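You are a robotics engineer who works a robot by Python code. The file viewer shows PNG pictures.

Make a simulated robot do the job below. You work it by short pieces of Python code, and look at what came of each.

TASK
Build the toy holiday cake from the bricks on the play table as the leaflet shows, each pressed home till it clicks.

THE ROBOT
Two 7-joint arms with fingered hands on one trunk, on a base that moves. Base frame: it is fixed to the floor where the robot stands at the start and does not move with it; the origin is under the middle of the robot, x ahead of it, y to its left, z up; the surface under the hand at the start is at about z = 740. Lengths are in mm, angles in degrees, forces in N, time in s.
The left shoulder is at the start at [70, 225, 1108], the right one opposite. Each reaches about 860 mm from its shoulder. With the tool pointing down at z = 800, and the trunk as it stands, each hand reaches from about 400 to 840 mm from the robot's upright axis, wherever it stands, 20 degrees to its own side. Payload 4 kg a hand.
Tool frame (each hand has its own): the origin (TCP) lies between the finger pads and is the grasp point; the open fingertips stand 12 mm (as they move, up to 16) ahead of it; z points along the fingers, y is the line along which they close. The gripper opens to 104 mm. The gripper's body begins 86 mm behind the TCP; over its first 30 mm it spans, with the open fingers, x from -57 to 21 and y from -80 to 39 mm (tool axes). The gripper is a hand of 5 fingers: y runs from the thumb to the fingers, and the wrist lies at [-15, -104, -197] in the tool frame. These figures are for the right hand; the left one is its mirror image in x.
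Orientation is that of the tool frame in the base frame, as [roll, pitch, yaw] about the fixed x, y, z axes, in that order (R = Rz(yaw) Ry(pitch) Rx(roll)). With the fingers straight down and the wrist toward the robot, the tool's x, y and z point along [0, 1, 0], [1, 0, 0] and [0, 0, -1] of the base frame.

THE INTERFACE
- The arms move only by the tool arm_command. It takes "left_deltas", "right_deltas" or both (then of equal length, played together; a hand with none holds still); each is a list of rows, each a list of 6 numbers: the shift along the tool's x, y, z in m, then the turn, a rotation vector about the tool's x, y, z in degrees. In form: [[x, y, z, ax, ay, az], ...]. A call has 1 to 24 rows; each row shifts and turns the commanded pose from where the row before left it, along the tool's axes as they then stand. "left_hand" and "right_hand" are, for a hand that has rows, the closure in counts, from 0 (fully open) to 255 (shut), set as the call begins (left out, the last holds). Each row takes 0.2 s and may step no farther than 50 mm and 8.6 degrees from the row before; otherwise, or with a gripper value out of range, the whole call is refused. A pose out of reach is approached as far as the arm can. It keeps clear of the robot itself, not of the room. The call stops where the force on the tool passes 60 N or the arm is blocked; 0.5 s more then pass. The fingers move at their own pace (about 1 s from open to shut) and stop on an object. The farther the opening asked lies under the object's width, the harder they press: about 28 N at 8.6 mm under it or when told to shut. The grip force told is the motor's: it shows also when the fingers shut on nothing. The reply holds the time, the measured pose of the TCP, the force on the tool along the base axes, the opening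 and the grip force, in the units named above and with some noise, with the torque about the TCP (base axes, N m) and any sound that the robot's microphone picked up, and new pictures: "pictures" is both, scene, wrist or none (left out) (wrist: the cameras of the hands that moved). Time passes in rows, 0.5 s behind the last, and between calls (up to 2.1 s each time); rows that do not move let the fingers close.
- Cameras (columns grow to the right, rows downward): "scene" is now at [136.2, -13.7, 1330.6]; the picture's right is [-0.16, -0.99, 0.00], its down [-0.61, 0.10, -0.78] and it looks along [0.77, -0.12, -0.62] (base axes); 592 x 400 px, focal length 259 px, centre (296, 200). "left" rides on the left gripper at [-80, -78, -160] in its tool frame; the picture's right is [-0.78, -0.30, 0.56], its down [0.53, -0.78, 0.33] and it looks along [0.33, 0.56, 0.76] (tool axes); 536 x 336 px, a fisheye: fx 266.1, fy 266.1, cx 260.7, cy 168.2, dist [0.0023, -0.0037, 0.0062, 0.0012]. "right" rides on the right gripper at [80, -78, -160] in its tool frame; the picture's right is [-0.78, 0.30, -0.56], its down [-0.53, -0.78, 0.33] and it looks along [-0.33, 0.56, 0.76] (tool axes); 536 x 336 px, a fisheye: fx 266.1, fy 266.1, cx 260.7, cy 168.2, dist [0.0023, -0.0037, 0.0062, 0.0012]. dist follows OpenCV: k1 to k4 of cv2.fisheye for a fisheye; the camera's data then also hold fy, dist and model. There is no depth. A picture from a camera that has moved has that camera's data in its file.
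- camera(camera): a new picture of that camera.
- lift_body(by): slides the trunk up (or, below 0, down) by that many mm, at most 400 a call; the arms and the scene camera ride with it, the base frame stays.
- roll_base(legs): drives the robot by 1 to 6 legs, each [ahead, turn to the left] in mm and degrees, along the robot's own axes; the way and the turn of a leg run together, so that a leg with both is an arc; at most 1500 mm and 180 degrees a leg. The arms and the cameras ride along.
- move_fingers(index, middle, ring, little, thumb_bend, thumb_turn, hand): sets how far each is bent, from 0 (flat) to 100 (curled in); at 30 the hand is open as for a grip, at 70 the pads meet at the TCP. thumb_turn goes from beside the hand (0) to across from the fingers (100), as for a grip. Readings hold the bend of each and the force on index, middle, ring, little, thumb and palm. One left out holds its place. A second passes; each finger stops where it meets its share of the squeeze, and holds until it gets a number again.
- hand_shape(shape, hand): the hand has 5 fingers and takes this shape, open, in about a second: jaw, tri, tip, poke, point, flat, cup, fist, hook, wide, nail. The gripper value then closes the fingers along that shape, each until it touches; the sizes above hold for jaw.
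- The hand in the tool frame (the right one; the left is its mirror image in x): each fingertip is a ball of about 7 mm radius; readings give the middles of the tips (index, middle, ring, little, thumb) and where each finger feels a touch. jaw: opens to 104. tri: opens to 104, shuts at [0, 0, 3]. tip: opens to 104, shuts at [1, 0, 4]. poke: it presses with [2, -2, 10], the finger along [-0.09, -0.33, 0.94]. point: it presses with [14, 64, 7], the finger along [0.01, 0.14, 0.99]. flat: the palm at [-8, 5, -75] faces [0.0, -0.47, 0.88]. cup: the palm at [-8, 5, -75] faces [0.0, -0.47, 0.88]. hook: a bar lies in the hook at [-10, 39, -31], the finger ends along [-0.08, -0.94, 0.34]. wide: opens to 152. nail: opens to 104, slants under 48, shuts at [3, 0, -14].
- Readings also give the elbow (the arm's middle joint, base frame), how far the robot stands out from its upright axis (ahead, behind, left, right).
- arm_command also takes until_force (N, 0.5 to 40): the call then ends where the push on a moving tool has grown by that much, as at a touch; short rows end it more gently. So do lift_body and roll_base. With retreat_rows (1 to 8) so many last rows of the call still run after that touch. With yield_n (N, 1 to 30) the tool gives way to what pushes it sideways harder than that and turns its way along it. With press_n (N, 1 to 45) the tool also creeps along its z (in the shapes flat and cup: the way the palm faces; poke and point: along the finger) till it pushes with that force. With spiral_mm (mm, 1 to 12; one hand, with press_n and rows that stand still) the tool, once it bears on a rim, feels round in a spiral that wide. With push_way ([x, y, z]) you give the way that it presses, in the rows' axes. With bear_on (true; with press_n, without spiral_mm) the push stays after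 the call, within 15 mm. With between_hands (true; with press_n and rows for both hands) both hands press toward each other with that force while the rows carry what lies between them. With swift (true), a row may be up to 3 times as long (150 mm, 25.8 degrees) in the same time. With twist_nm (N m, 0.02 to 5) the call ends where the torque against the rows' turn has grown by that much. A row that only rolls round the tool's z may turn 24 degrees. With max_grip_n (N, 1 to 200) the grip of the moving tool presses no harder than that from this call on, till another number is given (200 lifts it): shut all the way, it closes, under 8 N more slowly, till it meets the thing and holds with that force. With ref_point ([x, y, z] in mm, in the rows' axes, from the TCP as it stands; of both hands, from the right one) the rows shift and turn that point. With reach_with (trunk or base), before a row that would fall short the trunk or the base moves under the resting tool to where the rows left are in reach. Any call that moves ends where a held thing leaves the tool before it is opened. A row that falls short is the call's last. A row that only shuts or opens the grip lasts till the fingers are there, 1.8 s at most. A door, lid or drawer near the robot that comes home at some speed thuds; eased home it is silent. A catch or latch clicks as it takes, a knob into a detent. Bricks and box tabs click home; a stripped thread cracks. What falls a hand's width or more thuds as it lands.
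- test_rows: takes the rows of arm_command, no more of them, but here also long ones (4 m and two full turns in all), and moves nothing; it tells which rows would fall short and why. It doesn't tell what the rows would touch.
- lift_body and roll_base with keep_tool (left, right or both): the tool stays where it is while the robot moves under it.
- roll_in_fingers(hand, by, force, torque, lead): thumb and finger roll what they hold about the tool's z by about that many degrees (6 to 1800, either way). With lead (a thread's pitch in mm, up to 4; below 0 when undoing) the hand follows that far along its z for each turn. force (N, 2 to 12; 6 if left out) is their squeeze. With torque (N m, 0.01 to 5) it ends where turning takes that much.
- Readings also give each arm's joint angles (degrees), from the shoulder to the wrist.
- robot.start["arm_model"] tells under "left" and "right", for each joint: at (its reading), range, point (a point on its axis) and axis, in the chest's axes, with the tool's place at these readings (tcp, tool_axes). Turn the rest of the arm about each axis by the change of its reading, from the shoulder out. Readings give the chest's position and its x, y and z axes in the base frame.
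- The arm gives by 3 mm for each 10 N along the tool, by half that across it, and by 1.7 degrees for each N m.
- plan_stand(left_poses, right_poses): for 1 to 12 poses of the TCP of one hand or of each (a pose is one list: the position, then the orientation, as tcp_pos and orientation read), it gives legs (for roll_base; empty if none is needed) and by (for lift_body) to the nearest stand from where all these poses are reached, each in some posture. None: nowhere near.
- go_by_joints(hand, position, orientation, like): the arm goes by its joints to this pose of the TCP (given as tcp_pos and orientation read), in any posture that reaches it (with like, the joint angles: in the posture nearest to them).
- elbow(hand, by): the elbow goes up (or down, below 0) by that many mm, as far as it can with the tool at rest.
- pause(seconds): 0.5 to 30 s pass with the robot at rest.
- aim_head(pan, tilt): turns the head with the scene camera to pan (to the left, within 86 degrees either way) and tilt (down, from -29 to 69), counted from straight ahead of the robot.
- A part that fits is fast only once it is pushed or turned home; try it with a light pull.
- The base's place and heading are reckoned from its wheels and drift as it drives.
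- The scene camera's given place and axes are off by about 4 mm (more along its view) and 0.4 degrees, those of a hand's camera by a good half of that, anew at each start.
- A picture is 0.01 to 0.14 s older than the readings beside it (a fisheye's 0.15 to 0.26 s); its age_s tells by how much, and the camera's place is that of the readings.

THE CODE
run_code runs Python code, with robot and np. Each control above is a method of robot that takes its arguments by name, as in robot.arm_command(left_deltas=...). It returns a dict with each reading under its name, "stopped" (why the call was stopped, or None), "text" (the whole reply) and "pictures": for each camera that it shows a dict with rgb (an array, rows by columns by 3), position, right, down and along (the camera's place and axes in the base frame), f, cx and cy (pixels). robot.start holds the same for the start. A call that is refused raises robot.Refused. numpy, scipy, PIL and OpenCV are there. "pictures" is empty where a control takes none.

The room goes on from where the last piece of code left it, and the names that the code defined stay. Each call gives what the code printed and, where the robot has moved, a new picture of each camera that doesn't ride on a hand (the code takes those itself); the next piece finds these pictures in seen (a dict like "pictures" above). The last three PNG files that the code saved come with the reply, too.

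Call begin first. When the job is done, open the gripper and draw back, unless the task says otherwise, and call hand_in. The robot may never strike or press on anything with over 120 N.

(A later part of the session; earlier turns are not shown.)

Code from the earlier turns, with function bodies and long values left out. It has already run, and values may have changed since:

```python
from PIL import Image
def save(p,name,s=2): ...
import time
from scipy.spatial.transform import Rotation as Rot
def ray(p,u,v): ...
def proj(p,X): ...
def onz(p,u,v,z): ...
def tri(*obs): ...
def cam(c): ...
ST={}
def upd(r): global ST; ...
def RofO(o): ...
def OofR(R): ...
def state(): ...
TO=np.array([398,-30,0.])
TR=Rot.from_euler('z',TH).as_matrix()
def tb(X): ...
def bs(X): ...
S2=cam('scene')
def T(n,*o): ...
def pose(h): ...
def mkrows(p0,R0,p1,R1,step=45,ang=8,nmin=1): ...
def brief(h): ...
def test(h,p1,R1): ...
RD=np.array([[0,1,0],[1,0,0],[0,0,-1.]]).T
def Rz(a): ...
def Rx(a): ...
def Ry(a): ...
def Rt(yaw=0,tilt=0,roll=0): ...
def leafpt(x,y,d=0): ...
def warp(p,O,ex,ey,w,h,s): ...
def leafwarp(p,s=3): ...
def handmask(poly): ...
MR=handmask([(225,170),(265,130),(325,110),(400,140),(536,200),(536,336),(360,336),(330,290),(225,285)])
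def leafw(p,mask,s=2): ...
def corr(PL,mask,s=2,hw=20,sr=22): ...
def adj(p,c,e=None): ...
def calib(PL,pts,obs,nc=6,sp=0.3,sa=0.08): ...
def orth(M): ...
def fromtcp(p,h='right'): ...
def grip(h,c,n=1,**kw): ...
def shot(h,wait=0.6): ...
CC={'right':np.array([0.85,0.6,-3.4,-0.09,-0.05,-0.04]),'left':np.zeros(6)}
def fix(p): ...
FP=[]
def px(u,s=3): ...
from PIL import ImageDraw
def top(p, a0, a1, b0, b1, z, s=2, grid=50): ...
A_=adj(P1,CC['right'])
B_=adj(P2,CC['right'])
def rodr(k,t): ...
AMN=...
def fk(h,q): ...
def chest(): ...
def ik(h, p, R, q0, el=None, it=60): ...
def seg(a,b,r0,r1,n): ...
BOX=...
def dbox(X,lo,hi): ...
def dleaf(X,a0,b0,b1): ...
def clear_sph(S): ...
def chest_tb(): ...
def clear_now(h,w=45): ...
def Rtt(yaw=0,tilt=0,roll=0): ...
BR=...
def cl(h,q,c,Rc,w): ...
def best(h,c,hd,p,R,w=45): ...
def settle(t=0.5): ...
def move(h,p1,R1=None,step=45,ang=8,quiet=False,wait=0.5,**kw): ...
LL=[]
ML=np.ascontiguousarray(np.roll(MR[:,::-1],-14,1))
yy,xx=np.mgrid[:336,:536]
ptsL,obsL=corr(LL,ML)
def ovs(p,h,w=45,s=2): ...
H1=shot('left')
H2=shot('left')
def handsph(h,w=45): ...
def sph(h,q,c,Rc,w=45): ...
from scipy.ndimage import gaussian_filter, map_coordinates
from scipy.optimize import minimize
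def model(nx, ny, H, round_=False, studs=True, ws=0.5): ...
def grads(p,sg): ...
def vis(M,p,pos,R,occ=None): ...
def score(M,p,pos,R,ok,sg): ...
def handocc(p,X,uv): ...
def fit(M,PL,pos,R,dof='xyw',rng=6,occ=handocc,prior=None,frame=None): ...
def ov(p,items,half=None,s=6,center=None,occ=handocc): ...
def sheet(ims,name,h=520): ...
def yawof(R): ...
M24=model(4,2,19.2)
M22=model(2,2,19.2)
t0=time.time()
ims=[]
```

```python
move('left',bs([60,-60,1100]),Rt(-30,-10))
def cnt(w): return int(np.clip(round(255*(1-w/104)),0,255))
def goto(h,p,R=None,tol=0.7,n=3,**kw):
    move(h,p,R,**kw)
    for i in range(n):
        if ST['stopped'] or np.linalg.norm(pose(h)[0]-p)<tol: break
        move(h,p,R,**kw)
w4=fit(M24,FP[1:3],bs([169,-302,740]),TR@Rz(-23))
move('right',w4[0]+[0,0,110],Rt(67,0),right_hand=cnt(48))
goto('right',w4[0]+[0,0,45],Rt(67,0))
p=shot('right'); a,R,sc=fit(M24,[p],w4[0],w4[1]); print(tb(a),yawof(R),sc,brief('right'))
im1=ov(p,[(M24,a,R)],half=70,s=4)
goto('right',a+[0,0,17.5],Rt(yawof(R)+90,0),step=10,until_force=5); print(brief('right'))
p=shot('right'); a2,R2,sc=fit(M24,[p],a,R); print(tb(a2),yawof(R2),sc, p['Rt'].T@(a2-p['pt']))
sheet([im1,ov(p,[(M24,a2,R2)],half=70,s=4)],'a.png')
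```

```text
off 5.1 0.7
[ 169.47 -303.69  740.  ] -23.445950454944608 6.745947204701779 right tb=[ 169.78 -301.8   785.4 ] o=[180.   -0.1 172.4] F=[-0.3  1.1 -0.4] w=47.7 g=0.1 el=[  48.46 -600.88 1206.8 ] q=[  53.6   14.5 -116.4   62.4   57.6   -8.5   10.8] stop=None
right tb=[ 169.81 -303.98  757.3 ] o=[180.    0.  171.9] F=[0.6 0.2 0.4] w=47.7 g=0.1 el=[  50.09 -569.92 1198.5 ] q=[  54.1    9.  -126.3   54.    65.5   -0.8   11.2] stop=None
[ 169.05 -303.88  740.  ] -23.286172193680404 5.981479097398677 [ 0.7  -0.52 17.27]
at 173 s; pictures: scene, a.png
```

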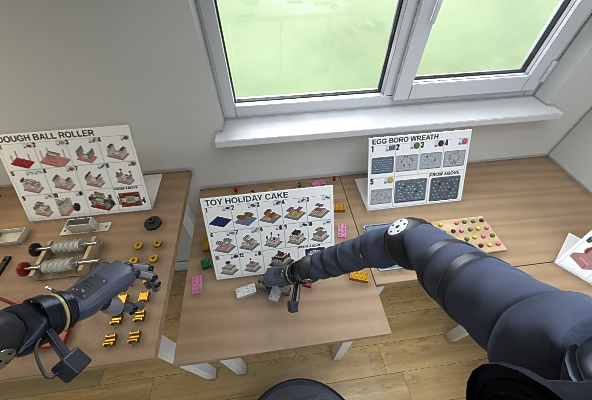

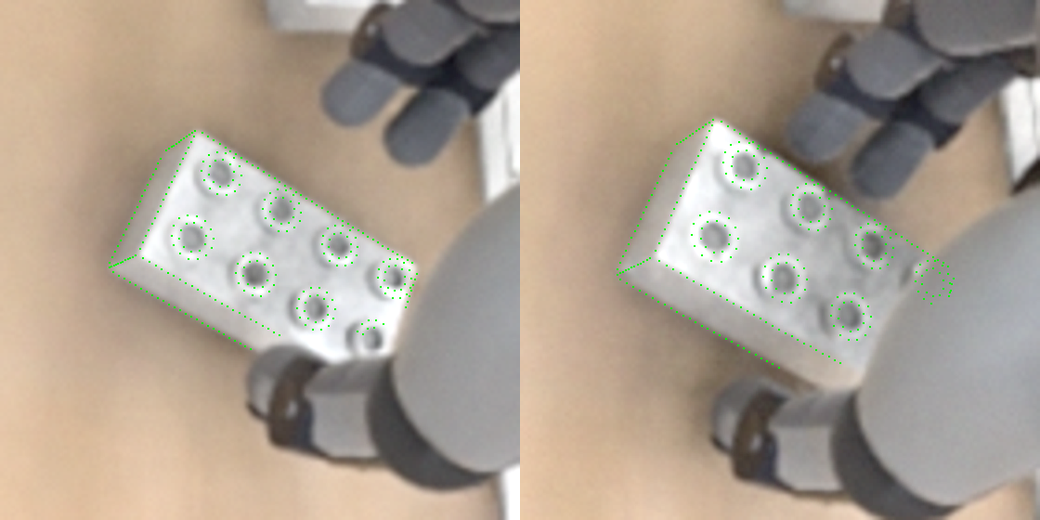

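```python
r=grip('right',255,1,max_grip_n=15); settle(); print(brief('right'),ST['right_fingertips'],ST['right_finger forces'],ST.get('right_touch'))
p1=shot('right'); a1,R1,sc=fit(M24,[p1],a2,R2,'xyzuvw',rng=2); 
def inhand(p,a,R):
    t=p['Rt'].T@(a-p['pt']); Rh=p['Rt'].T@R; return t,Rh
def show_in(p,a,R):
    t,Rh=inhand(p,a,R); up=Rh[:,2]; print('in hand',t,'tilt x,y',np.degrees(up[:2]),'yaw',round((np.degrees(np.arctan2(Rh[1,0],Rh[0,0]))+45)%90-45,2))
show_in(p1,a1,R1)
move('right',pose('right')[0]+[0,0,50],step=10)
p2=shot('right'); t,Rh=inhand(p1,a1,R1); a3,R3,sc=fit(M24,[p2],p2['pt']+p2['Rt']@t,p2['Rt']@Rh,'xyzuvw',rng=2); show_in(p2,a3,R3)
print(brief('right'),ST['right_fingertips'],ST['right_finger forces'])
sheet([ov(p1,[(M24,a1,R1)],half=70,s=4),ov(p2,[(M24,a3,R3)],half=70,s=4)],'a.png')
```

```text
right tb=[ 169.56 -304.12  757.3 ] o=[180.    0.  171.9] F=[ 0.2 -0.7  0.5] w=26.1 g=15.5 el=[  50.09 -569.92 1198.5 ] q=[  54.1    9.  -126.3   54.    65.5   -0.8   11.2] stop=None [[7.9, 19.6, 4.0], [-8.7, 21.0, 4.1], [-25.3, -8.1, -61.1], [-35.7, -6.9, -65.8], [0.5, -20.2, 2.4]] [7.7, 6.6, 0.1, 0.0, 14.3, 0.1] [[8.5, 15.3, 4.6], [-8.5, 16.4, 3.3], None, None, [0.7, -16.2, 3.8]]
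in hand [-1.19 -0.4  19.92] tilt x,y [1.42 0.07] yaw -0.65
in hand [-0.83 -1.02 18.87] tilt x,y [2.37 0.09] yaw -0.78
right tb=[ 169.93 -303.91  809.8 ] o=[180.    0.  171.9] F=[-0.3  0.4  0.5] w=25.6 g=15.2 el=[  46.44 -621.9  1206.4 ] q=[  53.4   18.2 -110.7   68.6   53.   -13.8   11.8] stop=None [[8.9, 19.9, 3.5], [-8.7, 21.0, 4.1], [-25.3, -3.8, -65.7], [-36.9, -6.1, -69.9], [0.5, -20.2, 2.4]] [7.7, 6.7, 0.1, 0.1, 14.4, 0.0]
at 178 s; pictures: scene, a.png
```

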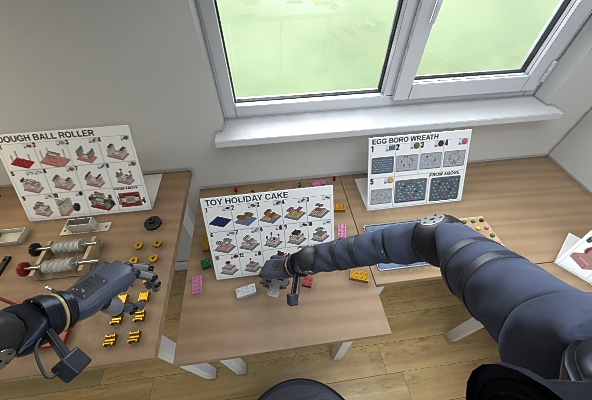

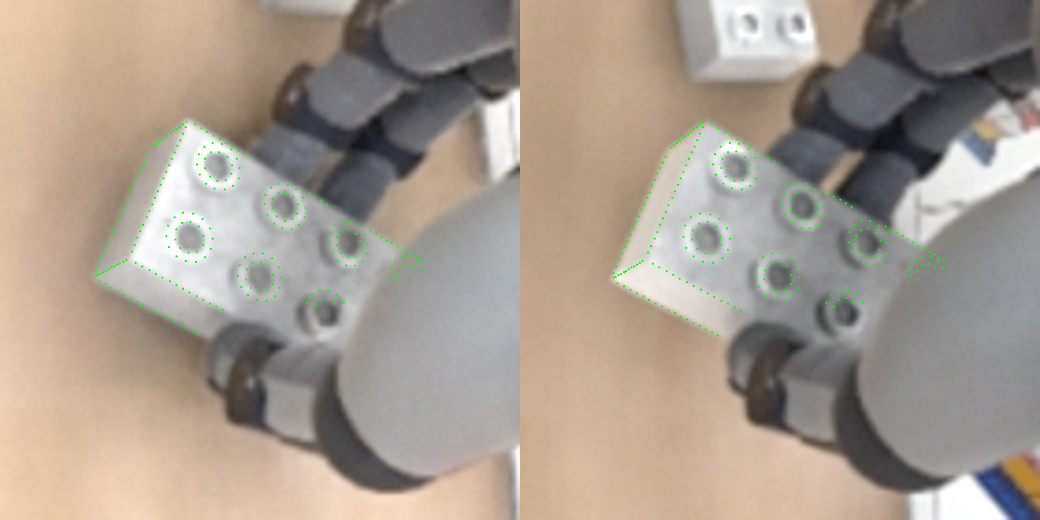

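```python
def put(h,a,b,yaw,z=757.5,R=None,w=48,zs=830):
    R=Rt(yaw,0) if R is None else R
    move(h,bs([a,b,zs]),R); move(h,bs([a,b,z+8]),R,step=20)
    r=move(h,bs([a,b,z-5]),R,step=2,until_force=2.5,quiet=True); print('down',brief(h))
    grip(h,cnt(w),2); move(h,pose(h)[0]+[0,0,25],step=8); move(h,bs([a,b,zs]),R)
put('right',100,-170,0)
for cz in (1200,1300,1400):
    out=[]; q=np.array(ST['right_joint angles']); c=np.array([-296,-327,cz]); Rc=Rz(3.4)
    for yw in range(-135,271,45):
        r=best('right',c,3.4,[105,-330,780],Rtt(yw))
        out.append(f"{yw}:{None if r is None else r[1].round().astype(int)}")
    print(cz,' '.join(out))
```

```text
off 33.2 0.3
down right tb=[ 100.1  -171.49  796.4 ] o=[179.9   0.2 105.5] F=[-0.3  0.   0.2] w=25.3 g=14.6 el=[ -28.12 -452.21 1147.1 ] q=[  36.7  -11.3 -104.6   55.     3.2  -67.9  105.3] stop=None
1200 -135:[  95  -14 -145   74  -43   73   19] -90:None -45:[  95  -12 -139  104   73  -77  170] 0:[  97   -4 -145  117   37  -68  151] 45:[  96   15 -145  118    7  -43  114] 90:[  97   18 -145  106   15   -2   67] 135:[  97    9 -145   89  -13   36   64] 180:[  95   -4 -145   75  -24   62   41] 225:[  95  -14 -145   74  -43   73   19] 270:None
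1300 -135:[  76  -15 -145   56  -53   75   17] -90:[   9  -21  -30   70  -44 -110  122] -45:[  61    3 -119   88   40  -95  153] 0:[  78    0 -145  101   26  -69  145] 45:[  79   13 -145  102   -2  -41  116] 90:[  80   18 -141   91    6    0   67] 135:[  81    6 -145   73  -14   36   59] 180:[  78   -6 -145   58  -31   63   38] 225:[  76  -15 -145   56  -53   75   17] 270:[   9  -21  -30   70  -44 -110  122]
1400 -135:None -90:[ 20 -16 -43  42 -21 -97 142] -45:[  36    3 -100   66   12  -89  136] 0:[  60    2 -141   80   16  -63  138] 45:[  64   10 -145   81  -13  -35  121] 90:[  63   13 -137   69   12    7   53] 135:[  63    0 -145   47  -12   44   50] 180:[  51  -16 -145   12  -35   77   25] 225:None 270:[ 20 -16 -43  42 -21 -97 142]
at 193 s; pictures: scene
```

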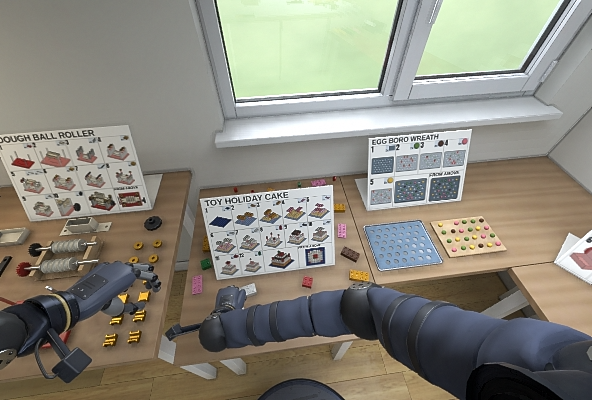

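```python
print(brief('right'))
print(test('right',bs([100,-170,765]),Rt(0,0))['text'])
p=shot('right'); save(p,'a.png',2)
class Abort(Exception): pass
def move(h,p1,R1=None,step=45,ang=8,quiet=False,wait=0.5,**kw):
    p0,R0=pose(h); p1=np.asarray(p1,float)
    if R1 is None: R1=R0
    rows=mkrows(p0,R0,p1,R1,step,ang); msg=''
    for i in range(0,len(rows),24):
        r=upd(robot.arm_command(**{h+'_deltas':rows[i:i+24]},**kw))
        if r['stopped']: msg=r['stopped']; break
    snd=[l for l in r['text'].split('\n') if any(k in l.lower() for k in ('sound','heard','click','thud'))]
    if snd: print('SOUND',snd)
    if wait: settle(wait)
    ST['stopped']=msg or None
    p,R=pose(h)
    e=np.linalg.norm(p-p1); ea=np.degrees(np.linalg.norm(Rot.from_matrix(R.T@R1).as_rotvec()))
    if not quiet and (msg or e>7 or ea>2.5):
        raise Abort(f"off {e:.1f} mm {ea:.1f} deg; {r['text'].splitlines()[-1]}; {brief(h)}")
    return r
```

```text
right tb=[ 101.66 -171.09  829.  ] o=[179.9   0.2 105.5] F=[ 0.5  0.4 -0.5] w=47.2 g=0.1 el=[ -30.12 -474.68 1137.7 ] q=[ 34.5  -7.8 -95.7  64.1  -1.7 -74.   98.5] stop=None
right hand would fall short: row 1 (row 1: the arm would meet the robot's body; short by 43.0 mm and 0.0 degrees; the last pose is in reach with the trunk moved by -50.0 mm; with reach_with the robot looks for a place from which the rows are in reach)
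right fingertips at the last pose, as now bent (base frame): [[566.0, -150.0, 761.0], [570.0, -168.0, 761.0], [538.0, -193.0, 820.0], [539.0, -205.0, 827.0], [507.0, -175.0, 762.0]]
at 194 s; pictures: scene, a.png
```

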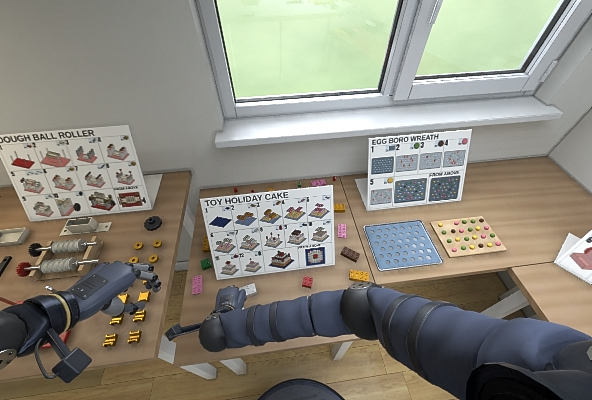

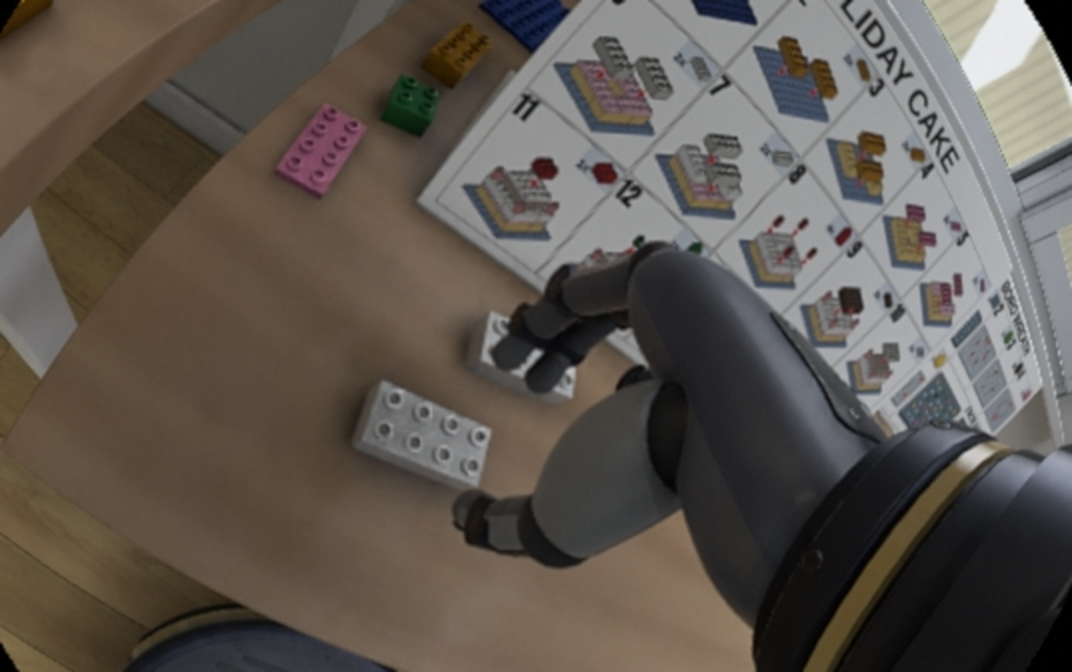

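```python
pW=p
for H in (3.2,4.8,6.4,8,9.6):
    M=model(4,2,H); a,R,sc=fit(M,[pW,FP[2]],bs([240,-35,740]),TR@Rz(0),'xyw',rng=9); print(H,tb(a),yawof(R),sc)
M24p=model(4,2,6.4); M44=model(4,4,6.4); M88=model(8,8,6.4,ws=0.25); M11=model(1,1,19.2,round_=True)
a,R,sc=fit(M24p,[pW],a,R); ims=[ov(pW,[(M24p,a,R)])]
OBJ={'p4':(M24p,tb(a),yawof(R))}
MOD={'plate':M88,'w44':M44,'red':M22,'spare':M22}
def modof(n): return MOD.get(n) or {'r':M11,'g':M11,'o':M24,'w':M24,'b':M24,'p':M24p}[n[0]]
for n,(a,b,y) in BR.items():
    PL=[A_,B_]
    if n in('r4','o2','w44','p2','p3'): PL=[A_]
    if n=='o3': PL=[B_,pW]
    if n=='p3': PL=[FP[0]]
    M=modof(n); x,R,sc=fit(M,PL,bs([a,b,740]),TR@Rz(y or 0),'xy' if y is None else 'xyw',rng=9)
    OBJ[n]=(M,tb(x),yawof(R)); print(n,tb(x),round(yawof(R),1),round(sc,1)); ims.append(ov(PL[-1],[(M,x,R)]))
for n,a,b,y,PL in [('w4',100,-170,90,[pW]),('w3',180,-205,100,[FP[2]]),('red',190,-425,-10,FP[:2]),('spare',322,-55,0,[pW])]:
    M=modof(n); x,R,sc=fit(M,PL,bs([a,b,740]),TR@Rz(y),'xyw',rng=12)
    OBJ[n]=(M,tb(x),yawof(R)); print(n,tb(x),round(yawof(R),1),round(sc,1)); ims.append(ov(PL[-1],[(M,x,R)]))
sheet(ims[:7],'a.png',260); sheet(ims[7:14],'b.png',260); sheet(ims[14:],'c.png',260)
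print([tb(onz(S2,u/2,v/2,0)) for u,v in [(497,727),(514,727),(514,712),(690,737),(706,738),(688,722)]])
```

```text
3.2 [233.42 -33.8  740.  ] 6.562535648546409 6.069310782053259
4.8 [232.37 -34.57 740.  ] 6.292070143626444 6.125962843059344
6.4 [231.65 -35.04 740.  ] 6.639610087123333 5.827011359467587
8 [230.35 -34.83 740.  ] 5.653451172448418 5.184813716254176
9.6 [229.31 -35.34 740.  ] 6.690560716001316 5.137456926550519
plate [ 548.21 -107.63  740.  ] -7.8 5.5
r1 [ 657.99 -155.09  740.  ] -0.0 6.9
r2 [ 631.4  -231.34  740.  ] -0.0 7.2
r3 [ 478.3  -276.64  740.  ] -0.0 5.9
r4 [ 669.61 -609.41  740.  ] -0.0 7.8
g [ 652.11 -443.83  740.  ] -0.0 6.8
o1 [ 606.79 -303.21  740.  ] -25.6 5.0
o2 [ 495.03 -583.34  740.  ] 82.6 5.5
o3 [389.52 -57.21 740.  ] -0.7 5.2
p1 [ 527.81 -231.64  740.  ] 0.0 4.5
p2 [ 659.79 -533.66  740.  ] 95.6 5.2
p3 [ 382.07 -579.63  740.  ] -14.2 6.0
w1 [ 600.14 -437.1   740.  ] 91.2 6.0
w2 [ 519.51 -342.    740.  ] 98.6 6.8
b1 [ 501.23 -429.97  740.  ] 27.8 5.9
w44 [ 577.55 -532.6   740.  ] 4.8 6.4
w4 [ 111.56 -165.89  740.  ] 97.2 7.7
w3 [ 183.89 -203.54  740.  ] 101.6 8.9
red [ 189.73 -411.56  740.  ] -21.2 7.0
spare [338.87 -56.18 740.  ] -4.4 4.9
[array([ 42.52, -57.21,   0.  ]), array([  45.02, -102.26,    0.  ]), array([ 79.27, -97.03,   0.  ]), array([  48.38, -567.18,    0.  ]), array([  48.48, -608.95,    0.  ]), array([  82.03, -564.07,    0.  ])]
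at 194 s; pictures: a.png, b.png, c.png
```

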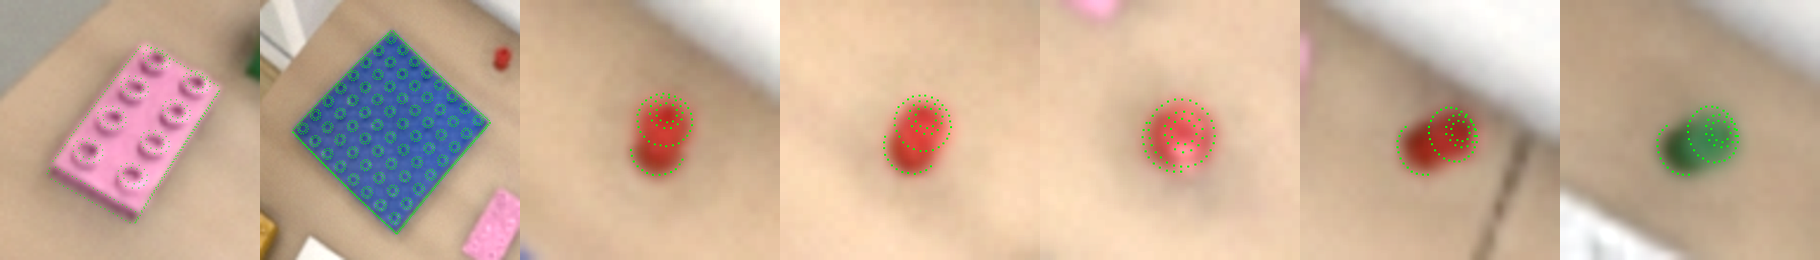

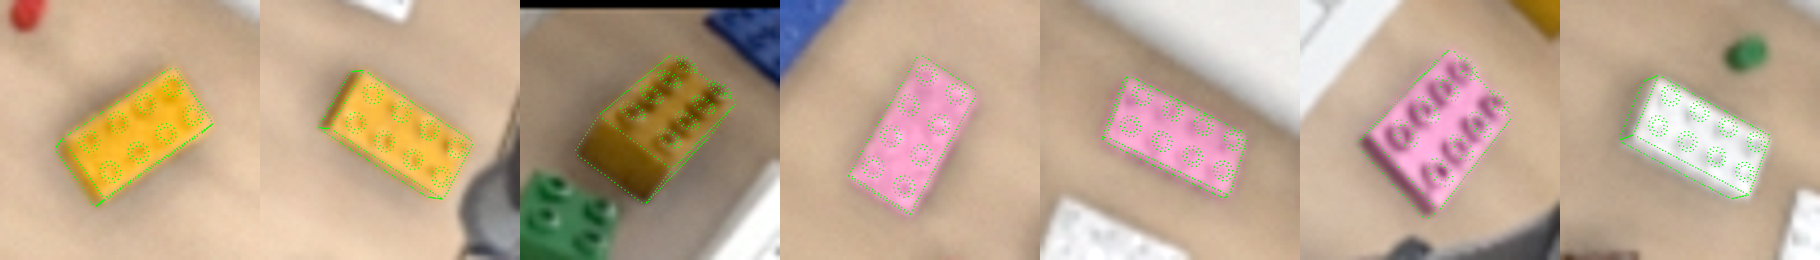

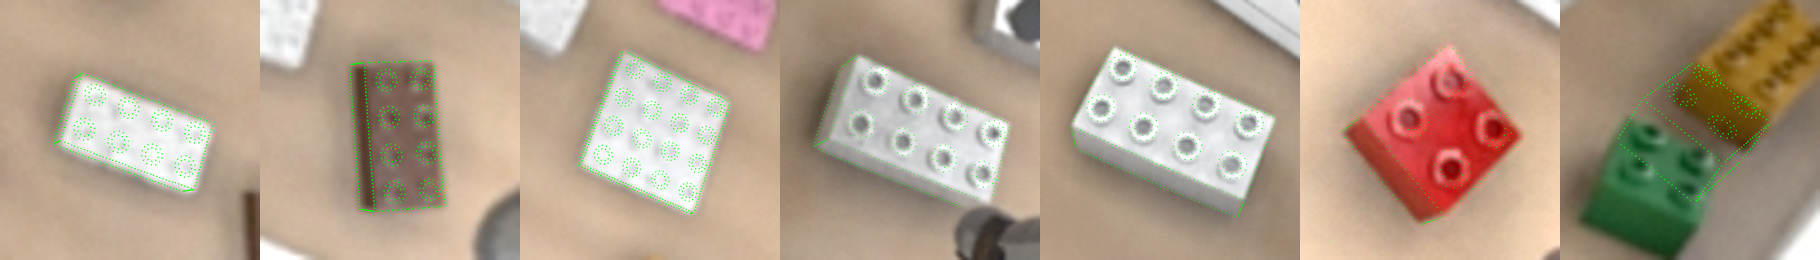

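```python
OBJ['spare']=(M22,np.array([305,-55,740.]),-4)
SEEDS=[[70,40,-100,80,0,0,60],[90,20,-140,90,20,-50,130],[90,40,-140,80,-20,50,30],[60,40,-60,100,90,-40,-30],[100,80,-130,80,100,-30,-60]]
def postures(h,c,Rc,p,R):
    sg=-1 if h=='right' else 1; out=[]
    for el in ([0,0,1],[0,sg*0.5,0.87],[0,sg*0.87,0.5]):
        for q0 in SEEDS:
            q,e=ik(h,Rc.T@(np.array(p,float)-c),Rc.T@R,q0,np.array(el,float),34)
            if e<1 and not any(np.abs(q-o).max()<8 for o in out): out.append(q)
    return out
def vclear(h,q,c,Rc,w,dz,off=(0,0,0)):
    return min(cl(h,q,np.array(c)+off+np.array([0,0,z]),Rc,w) for z in np.linspace(0,dz,int(dz/20)+2))
def plan(h,c,hd,p,R,w,dz=300,n=3):
    Rc=Rz(hd) if np.isscalar(hd) else hd; c=np.array(c,float)
    res=[(vclear(h,q,c,Rc,w,dz),q) for q in postures(h,c,Rc,p,R)]
    m=AMN[h]['rng']
    res.sort(key=lambda r:-(min(r[0][0],40)+0.3*min(15,np.min(np.minimum(r[1]-m[:,0],m[:,1]-r[1])))))
    return res[:n]
for hd in (-30,-45):
  for cz in (1150,1220):
    for yw in (-98,82):
        print(hd,cz,yw,[(r[0],r[1].round().astype(int)) for r in plan('left',[-160,-334,cz],hd,[548,-108,748],Rtt(yw),145,n=2)])
```

```text
-30 1150 -98 [((25.8, 'ltab', 27), array([  63,   60,  -90,   34,  140,  -75, -110])), ((25.8, 'ltab', 27), array([  76,   58, -124,   34,  -14,   71,   64]))]
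-30 1150 82 [((-11.2, 'sill', 33), array([  83,   56, -118,   70,   69,  -81,  137])), ((-11.2, 'sill', 33), array([  91,   52, -135,   70,   77,  -75,  139]))]
-30 1220 -98 []
-30 1220 82 [((-11.2, 'sill', 33), array([  77,   47, -127,   59,   75,  -70,  138])), ((-11.2, 'sill', 33), array([  70,   50, -113,   59,   67,  -75,  136]))]
-45 1150 -98 [((25.8, 'ltab', 27), array([  38,   82,  -78,   45,  155,  -70, -116])), ((25.8, 'ltab', 27), array([  85,   78, -145,   45,    0,   68,   55]))]
-45 1150 82 [((-11.2, 'sill', 33), array([  92,   79, -131,   81,   68,  -77,  140])), ((-11.2, 'sill', 33), array([ 101,   76, -145,   81, -108,   74,  -39]))]
-45 1220 -98 [((25.8, 'ltab', 27), array([  52,   66, -130,   24,   16,   74,   48])), ((25.8, 'ltab', 27), array([  55,   65, -140,   24,   24,   75,   46]))]
-45 1220 82 [((-11.2, 'sill', 33), array([  74,   71, -125,   71,   71,  -67,  143])), ((-11.2, 'sill', 33), array([  81,   69, -135,   71,   75,  -64,  144]))]
at 194 s; pictures: none, as the robot has not moved
```

```python
def base_tb():
    x,y,hd=ST['robot x, y, heading']; return tb([x,y,0])[:2],hd-np.degrees(np.arctan2(TR[1,0],TR[0,0]))
def gbj(h,p,R,like=None):
    kw={} if like is None else dict(like=[float(x) for x in like])
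    r=upd(robot.go_by_joints(hand=h,position=[float(x) for x in p],orientation=[float(x) for x in OofR(R)],**kw))
    if r['stopped']: raise Abort(r['stopped'])
    settle(); return r
def jclear(h,q1,w=45,c=None):
    q0=np.array(ST[h+'_joint angles']); c0,Rc=chest_tb()
    return min(cl(h,q0+(np.array(q1)-q0)*t,c0 if c is None else c,Rc,w) for t in np.linspace(0,1,25))
def park(h):
    c,Rc=chest(); sg=-1 if h=='right' else 1
    p=np.array([420,sg*260,-110.]); q,e=ik(h,p,RD,[50,42,-30,130,47,-105,50])
    print('park path',jclear(h,q)); gbj(h,c+Rc@p,Rc@RD,q)
def drive(a,b,hd,back=False):
    p,h0=base_tb(); d=np.array([a,b])-p; legs=[]
    wrap=lambda x:(x+180)%360-180
    if np.linalg.norm(d)>8:
        th=np.degrees(np.arctan2(d[1],d[0])); L=np.linalg.norm(d)
        if abs(wrap(th))>90: th=wrap(th+180); L=-L
        if abs(wrap(th-h0))>1: legs.append([0,float(wrap(th-h0))])
        legs.append([float(L),0]); h0=th
    if abs(wrap(hd-h0))>1: legs.append([0,float(wrap(hd-h0))])
    for l in legs:
        if l[0]==0 and l is legs[-1]: l[1]=float(wrap(hd-base_tb()[1]))
        r=upd(robot.roll_base(legs=[l]))
        if r['stopped']: raise Abort(r['stopped'])
    settle(1); print('base',base_tb())
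move('right',bs([100,-400,1080]),Rt(10,0)); park('right'); park('left')
print(base_tb())
drive(-170,-334,-45)
upd(robot.aim_head(pan=45,tilt=55))
```

```text
park path (242.9, 'gus2', 6)
park path (237.8, 'lparts', 9)
(array([-295.89, -327.43]), np.float64(3.4000000000000004))
base (array([-168.11, -335.95]), np.float64(-43.9))
at 211 s; pictures: scene
```

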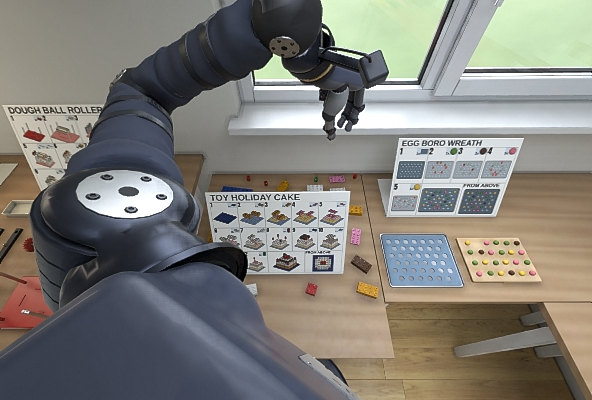

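```python
def lift_to(z,**kw):
    d=z-ST['chest position'][2]
    while abs(d)>0.5:
        s=float(np.clip(d,-400,400)); r=upd(robot.lift_body(by=s,**kw)); d-=s
        if r['stopped']: 
            settle(); ST['stopped']=r['stopped']; return r
    settle()
lift_to(1440)
c,Rc=chest_tb(); print(c)
res=plan('left',[c[0],c[1],1130],Rc,[548,-108,748],Rtt(-98),145,dz=310,n=5)
for r in res: print(r[0],r[1].round(),jclear('left',r[1],145), (Rc@fk('left',r[1])[2][3]+c).round())
```

```text
[-167.08 -335.61 1438.4 ]
(25.8, 'ltab', 27) [  41.   82.  -76.   44.  150.  -73. -113.] (76.9, 'wallL', 29) [ 299.  -23. 1391.]
(25.8, 'ltab', 27) [  89.   78. -145.   44.   -5.   70.   58.] (47.9, 'sill', 9) [ 319.  -46. 1421.]
(25.8, 'ltab', 27) [  70.   81. -114.   44.  162.  -71. -117.] (77.4, 'wallL', 29) [ 308.  -32. 1407.]
at 213 s; pictures: scene
```

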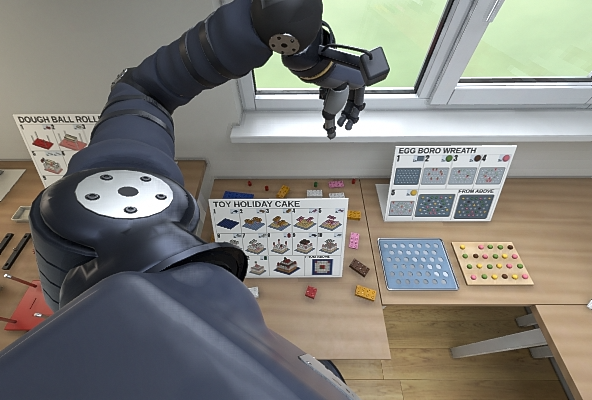

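```python
c,Rc=chest_tb()
pp=np.array([470,-108,1130.]); q,e=ik('left',Rc.T@(pp-c),Rc.T@Rtt(-98),[75,78,-125,60,-15,70,58]); print(q.round(),e,jclear('left',q,145))
gbj('left',bs(pp),Rt(-98),q); print(brief('left'))
move('left',bs([540,-108,1075]),Rt(-98)); print(brief('left'),clear_now('left'))
upd(robot.hand_shape(shape='wide',hand='left')); print(ST['left_grip_width'],ST['left_fingertips'])
p=shot('left')
def overlay_all(p,names=None,s=2):
    im=Image.fromarray(np.asarray(p['rgb']).astype(np.uint8)); im=im.resize((im.width*s,im.height*s),Image.BICUBIC); d=ImageDraw.Draw(im)
    for n,(M,x,y) in OBJ.items():
        if names and n not in names: continue
        X=np.array([[sx*M['nx']*8,sy*M['ny']*8,M['H']] for sx,sy in [(1,1),(1,-1),(-1,-1),(-1,1),(1,1)]])@(TR@Rz(y)).T+bs(x)
        if ((X-p['position'])@p['along']).min()<10: continue
        uv=(proj(p,X)+0.5)*s; d.line([tuple(u) for u in uv],fill=(0,255,0)); d.text(tuple(uv[0]),n,fill=(255,255,0))
    return im
overlay_all(p).save('a.png')
```

```text
[  94.  106. -113.   79.  -48.   70.   85.] 1.2328092927637253e-06 (120.4, 'wallL', 18)
left tb=[ 470.33 -107.41 1130.2 ] o=[180.    0.2   7.5] F=[ 0.3 -0.3  0.1] w=21.5 g=0.0 el=[ 212.44   59.55 1431.9 ] q=[  91.4  105.5 -111.3   78.7  -46.8   69.2   84.8] stop=None
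left tb=[ 542.62 -109.57 1075.  ] o=[179.9   0.    7. ] F=[ 0.  -0.7 -0.1] w=21.5 g=0.1 el=[ 298.98  -19.38 1422.9 ] q=[  84.4   84.  -126.6   49.   -20.3   70.    64.9] stop=None (84.9, 'wallL', 32)
147.3 [[-6.1, 80.3, -13.2], [11.0, 80.6, -12.6], [26.3, 74.1, -11.1], [47.2, 69.3, -28.0], [1.8, -81.0, -13.0]]
at 222 s; pictures: scene, a.png
```

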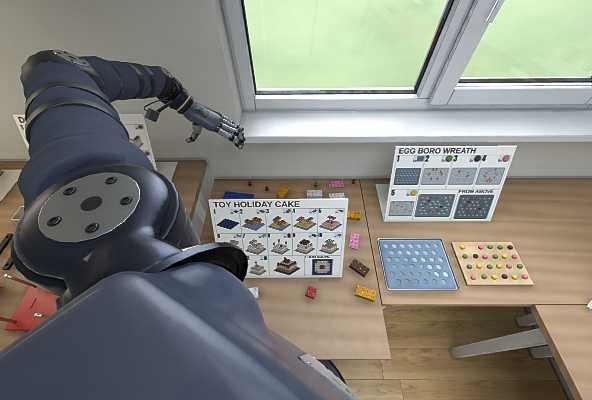

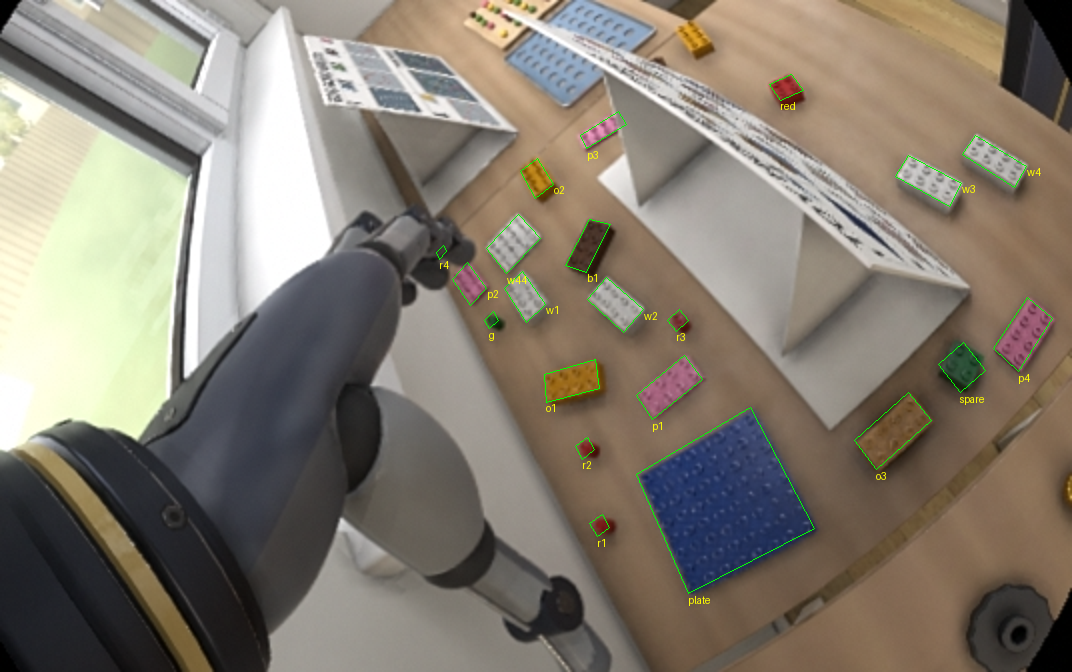

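```python
def register(p,names,rng=6,apply=True):
    global TO,TR
    Aa=[];Bb=[]
    for n in names:
        M,x,y=OBJ[n]
        if vis(M,p,bs(x),TR@Rz(y),handocc).sum()<0.6*vis(M,dict(p,rgb=np.zeros((336,536,3))),bs(x),TR@Rz(y)).sum() or vis(M,p,bs(x),TR@Rz(y),handocc).sum()<30: continue
        a,R,sc=fit(M,[p],bs(x),TR@Rz(y),'xy' if M['nx']==1 else 'xyw',rng=rng)
        Aa.append(x[:2]);Bb.append(a[:2]); print(' ',n,(tb(a)-x)[:2],round(sc,1),end=';')
    Aa=np.array(Aa);Bb=np.array(Bb); w=np.ones(len(Aa)); th0=np.arctan2(TR[1,0],TR[0,0])
    for it in range(6):
        ma=w@Aa/w.sum(); mb=w@Bb/w.sum(); A0=Aa-ma;B0=Bb-mb
        th=np.arctan2(w@(A0[:,0]*B0[:,1]-A0[:,1]*B0[:,0])+3000*np.sin(th0),w@(A0*B0).sum(1)+3000*np.cos(th0))
        R2=Rz(np.degrees(th))[:2,:2]; t=mb-R2@ma; e=np.linalg.norm(Aa@R2.T+t-Bb,axis=1); w=1/(1+(e/1.5)**2)
    print('\n reg dyaw',round(np.degrees(th-th0),2),'res',e)
    if apply: TO=np.r_[t,0]; TR=Rz(np.degrees(th))
register(p,['plate','p1','o1','w2','b1','o3','w3','w4','w44'])
print('gusset tip',[tb(onz(p,803/2,213/2,z)) for z in (880,900,920,940)])
goto('left',bs([546,-108,1055]),Rt(-97.8),tol=1.5)
c,Rc=chest_tb(); q=np.array(ST['left_joint angles']); print(brief('left'),vclear('left',q,c-[0,0,320],Rc,150,320),vclear('right',ST['right_joint angles'],c-[0,0,320],Rc,50,320))
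```

```text
plate [-1.35  2.62] 5.4;  p1 [-2.39 -1.5 ] 5.5;  o1 [0.05 0.99] 6.5;  w2 [-1.31 -0.56] 7.5;  b1 [ 0.43 -0.82] 9.1;  o3 [-1.12  2.09] 6.7;  w3 [-1.15  0.51] 7.6;  w4 [-2.68 -0.09] 7.8;  w44 [-0.71 -4.64] 7.2;
 reg dyaw 0.04 res [2.29 2.19 1.3  0.9  1.83 1.88 0.46 1.47 5.  ]
gusset tip [array([ 350.58, -208.05,  880.  ]), array([ 357.63, -197.4 ,  900.  ]), array([ 364.68, -186.75,  920.  ]), array([ 371.73, -176.1 ,  940.  ])]
left tb=[ 546.15 -109.17 1054.3 ] o=[-179.7    0.5    7.6] F=[ 0.3  0.5 -0.1] w=151.8 g=0.0 el=[ 311.12  -33.8  1415.4 ] q=[  79.3   81.1 -127.3   46.2  -14.6   69.    62.1] stop=None (18.9, 'ltab', 28) (468.3, 'leaf', 0)
at 225 s; pictures: scene
```

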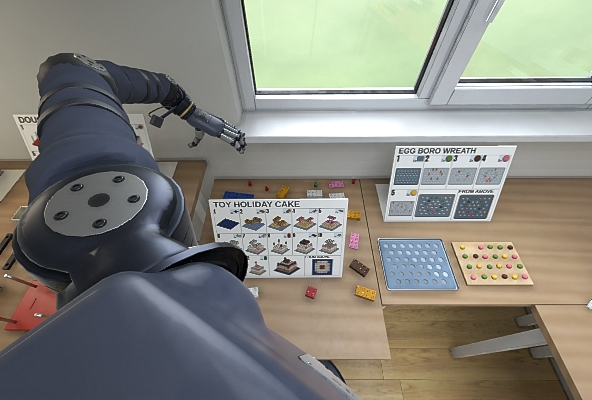

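```python
for k,b in (('gus1',-186),('gus2',-432)):
    BOX.pop(k,None)
    for i,(a1,z1) in enumerate([(430,800),(412,850),(393,900),(374,950)]): BOX[k+'_%d'%i]=([345,b-6,740],[a1,b+6,z1])
def down(dz,**kw): return lift_to(ST['chest position'][2]-dz,**kw)
down(200); print(brief('left'),clear_now('left',150))
down(70,until_force=6); print(brief('left'),clear_now('left',150))
p=shot('left')
M,x,y=OBJ['plate']
for H in (3.2,4.8,6.4):
    a,R,sc=fit(model(8,8,H,ws=0.25),[p],bs(x),TR@Rz(y)); print(H,tb(a),yawof(R),sc)
print(ST['left_fingertips'])
sheet([overlay_all(p),ov(p,[(M88,a,R)])],'a.png',600)
```

```text
left tb=[ 543.78 -108.73  855.1 ] o=[-179.7    0.4    7.6] F=[ 0.2 -0.2  0.6] w=151.8 g=0.1 el=[ 309.31  -33.2  1217.1 ] q=[  72.5   81.3 -119.    45.6  -16.6   69.3   62.6] stop=None (32.9, 'ltab', 11)
left tb=[ 544.42 -109.42  784.7 ] o=[-179.7    0.5    7.6] F=[ 0.2  0.2 -0.6] w=151.8 g=0.0 el=[ 306.09  -33.97 1146.1 ] q=[  73.    81.  -119.9   45.3  -16.    69.3   62.3] stop=None (31.6, 'ltab', 15)
3.2 [ 549.54 -105.97  740.  ] -7.867375610142003 5.879329777690087
4.8 [ 549.2  -105.38  740.  ] -7.809120405536153 6.330031030136058
6.4 [ 548.77 -104.85  740.  ] -7.757794435044188 6.4782602426023566
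[[-6.1, 82.9, -14.7], [11.1, 83.8, -13.2], [26.9, 82.4, -17.6], [46.2, 77.6, -38.3], [-0.3, -83.8, -15.2]]
at 234 s; pictures: scene, a.png
```

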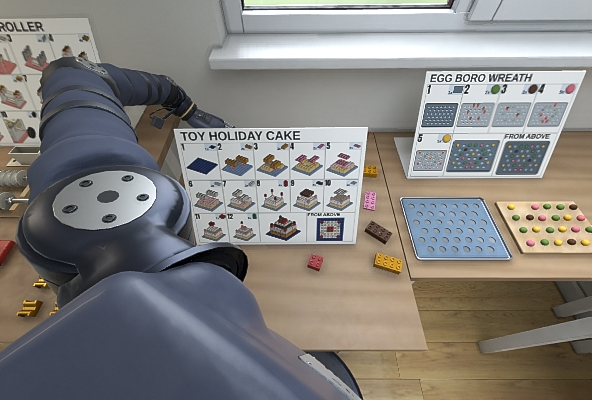

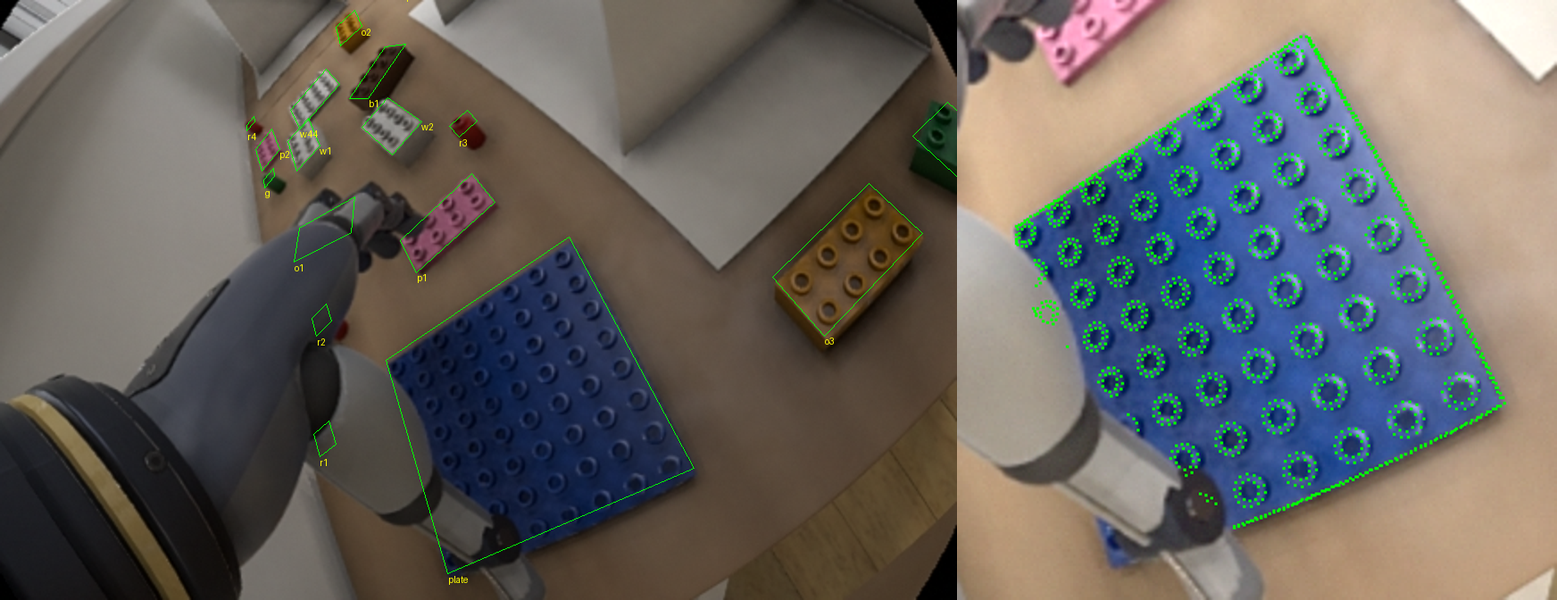

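```python
pa,pR=a,R
goto('left',pa+[0,0,42],Rt(yawof(pR)-90),tol=1)
for cn in (50,42,34,22):
    grip('left',cn,2); print(cn,ST['left_grip_width'],ST['left_fingertips'])
print(brief('left'))
```

```text
50 119.5 [[-6.1, 67.2, -1.7], [10.6, 68.5, -1.0], [27.6, 69.0, -4.9], [43.0, 66.1, -24.8], [-0.2, -67.0, -3.7]]
42 126.2 [[-5.6, 69.5, -3.7], [10.7, 70.3, -3.3], [26.5, 71.1, -5.3], [42.3, 65.3, -25.0], [-0.6, -70.4, -3.9]]
34 132.5 [[-6.4, 72.5, -5.9], [11.4, 72.7, -4.1], [27.5, 73.2, -7.5], [43.1, 69.2, -27.0], [0.4, -72.3, -7.9]]
22 139.6 [[-6.4, 76.3, -9.4], [10.8, 77.3, -8.7], [27.4, 76.9, -11.6], [43.2, 72.5, -30.7], [0.4, -76.5, -8.6]]
left tb=[ 548.73 -104.28  782.  ] o=[179.9  -0.1   7.6] F=[-0.2 -0.3 -0.2] w=139.6 g=0.1 el=[ 313.43  -38.58 1139.  ] q=[  70.8   79.8 -119.7   42.3  -13.3   70.5   60.2] stop=None
at 243 s; pictures: scene
```

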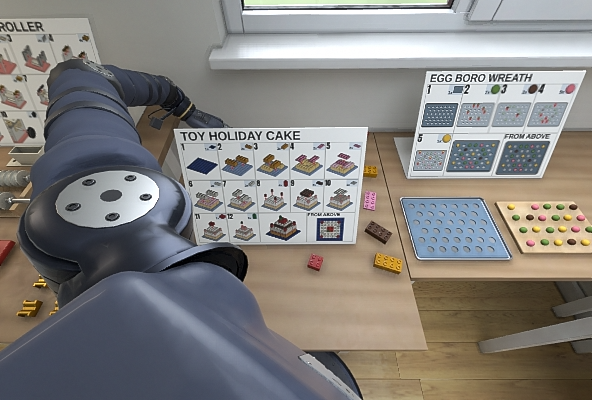

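```python
grip('left',40,1); grip('left',26,2); print(ST['left_grip_width'],ST['left_fingertips'])
goto('left',pa+[0,0,18],Rt(yawof(pR)-90),tol=0.8,step=10)
p=shot('left'); a,R,sc=fit(M88,[p],pa,pR,rng=2); print('plate in tool',p['Rt'].T@(a-p['pt']))
move('left',pose('left')[0]-[0,0,24],step=2,until_force=3,quiet=True); print(brief('left'),ST['left_finger forces'],ST.get('left_touch'))
im1=ov(shot('left'),[(M88,a,R)])
im1.save('a.png')
```

```text
136.2 [[-6.6, 74.4, -8.2], [11.2, 74.5, -6.5], [27.2, 76.2, -9.7], [43.2, 70.2, -30.4], [0.2, -75.7, -8.2]]
plate in tool [-0.38 -0.26 18.33]
left tb=[ 549.19 -105.65  740.1 ] o=[179.9  -0.3   7.6] F=[0.2 0.5 1.4] w=136.6 g=0.1 el=[ 322.82  -64.07 1106.1 ] q=[  58.5   72.6 -117.9   32.2   -2.6   72.    54. ] stop=stopped in row 12 (left hand): the force on the tool changed by as much as was asked; the commanded pose now lies on the row's line, as far along as the tool got [0.0, 0.6, 0.0, 0.0, 0.0, 0.0] [None, [6.8, 79.5, 0.9], None, None, None]
at 254 s; pictures: scene, a.png
```

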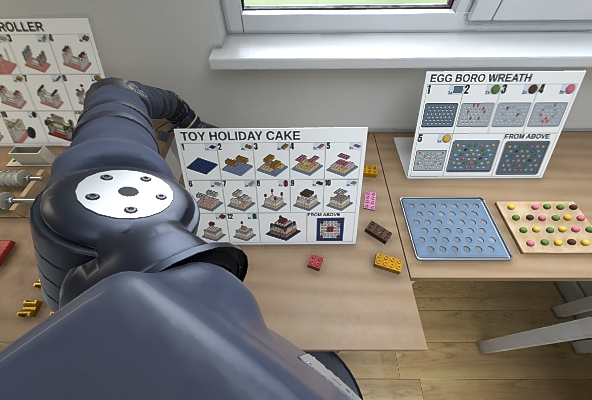

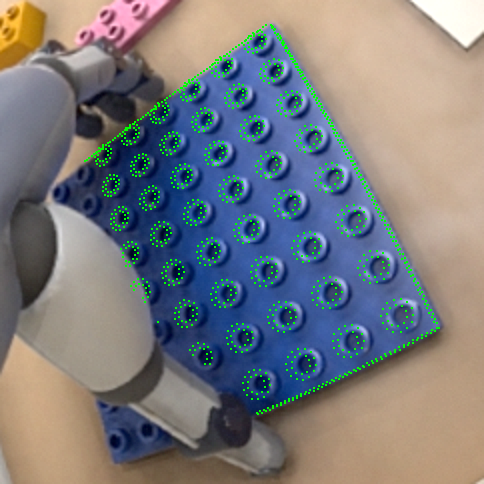

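```python
print(clear_now('left',140))
move('left',pose('left')[0]+[0,0,2.0]); print(brief('left'))
grip('left',110,3,max_grip_n=12); settle(); print(brief('left'),ST['left_fingertips'],ST['left_finger forces'],ST.get('left_touch'))
r=move('left',pose('left')[0]+[0,0,15],step=3,until_force=8,quiet=True); print(brief('left'),ST['left_finger forces'],ST.get('left_touch'))
p=shot('left'); a,R,sc=fit(M88,[p],pa+[0,0,15],pR,'xyzuvw',rng=3); print(tb(a),sc); show_in(p,a,R)
sheet([overlay_all(p),ov(p,[(M88,a,R)])],'a.png',600)
```

```text
(18.2, 'ltab', 31)
left tb=[ 550.2  -106.14  741.7 ] o=[179.9  -0.2   7.6] F=[-0.2  0.   0.1] w=136.5 g=0.1 el=[ 323.41  -62.68 1106.  ] q=[  59.4   73.1 -118.    33.2   -3.5   71.6   54.5] stop=None
left tb=[ 549.29 -105.68  747.8 ] o=[179.8  -0.5   7.7] F=[-0.3 -0.4  9.5] w=118.6 g=5.4 el=[ 321.31  -58.99 1112.5 ] q=[  60.    73.5 -118.    33.5   -3.8   71.7   54.7] stop=None [[-6.6, 67.0, -1.4], [11.5, 65.5, 0.3], [26.6, 65.0, -3.4], [42.8, 55.1, -18.9], [0.0, -69.0, -3.7]] [3.3, 5.6, 0.1, 0.0, 6.8, 0.0] [[-6.2, 60.6, 1.4], [9.1, 66.0, 4.8], None, None, [-0.3, -65.7, 1.5]]
left tb=[ 548.81 -106.27  758.5 ] o=[179.9  -0.2   7.7] F=[ 0.7 -0.5  2.4] w=87.7 g=5.7 el=[ 321.85  -50.22 1120.8 ] q=[  63.6   76.  -118.2   37.3   -7.4   70.7   56.7] stop=stopped in row 5 (left hand): the held thing left the tool; the commanded pose is now the measured one [2.0, 1.1, 0.1, 0.0, 2.9, 0.1] [[-7.3, 46.5, 8.8], [7.7, 46.5, 7.8], None, None, [2.1, -53.0, 7.8]]
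[ 548.86 -104.66  740.44] 4.782622638281063
in hand [-0.63  0.09 19.51] tilt x,y [-1.81 12.4 ] yaw -0.02
at 260 s; pictures: scene, a.png
```

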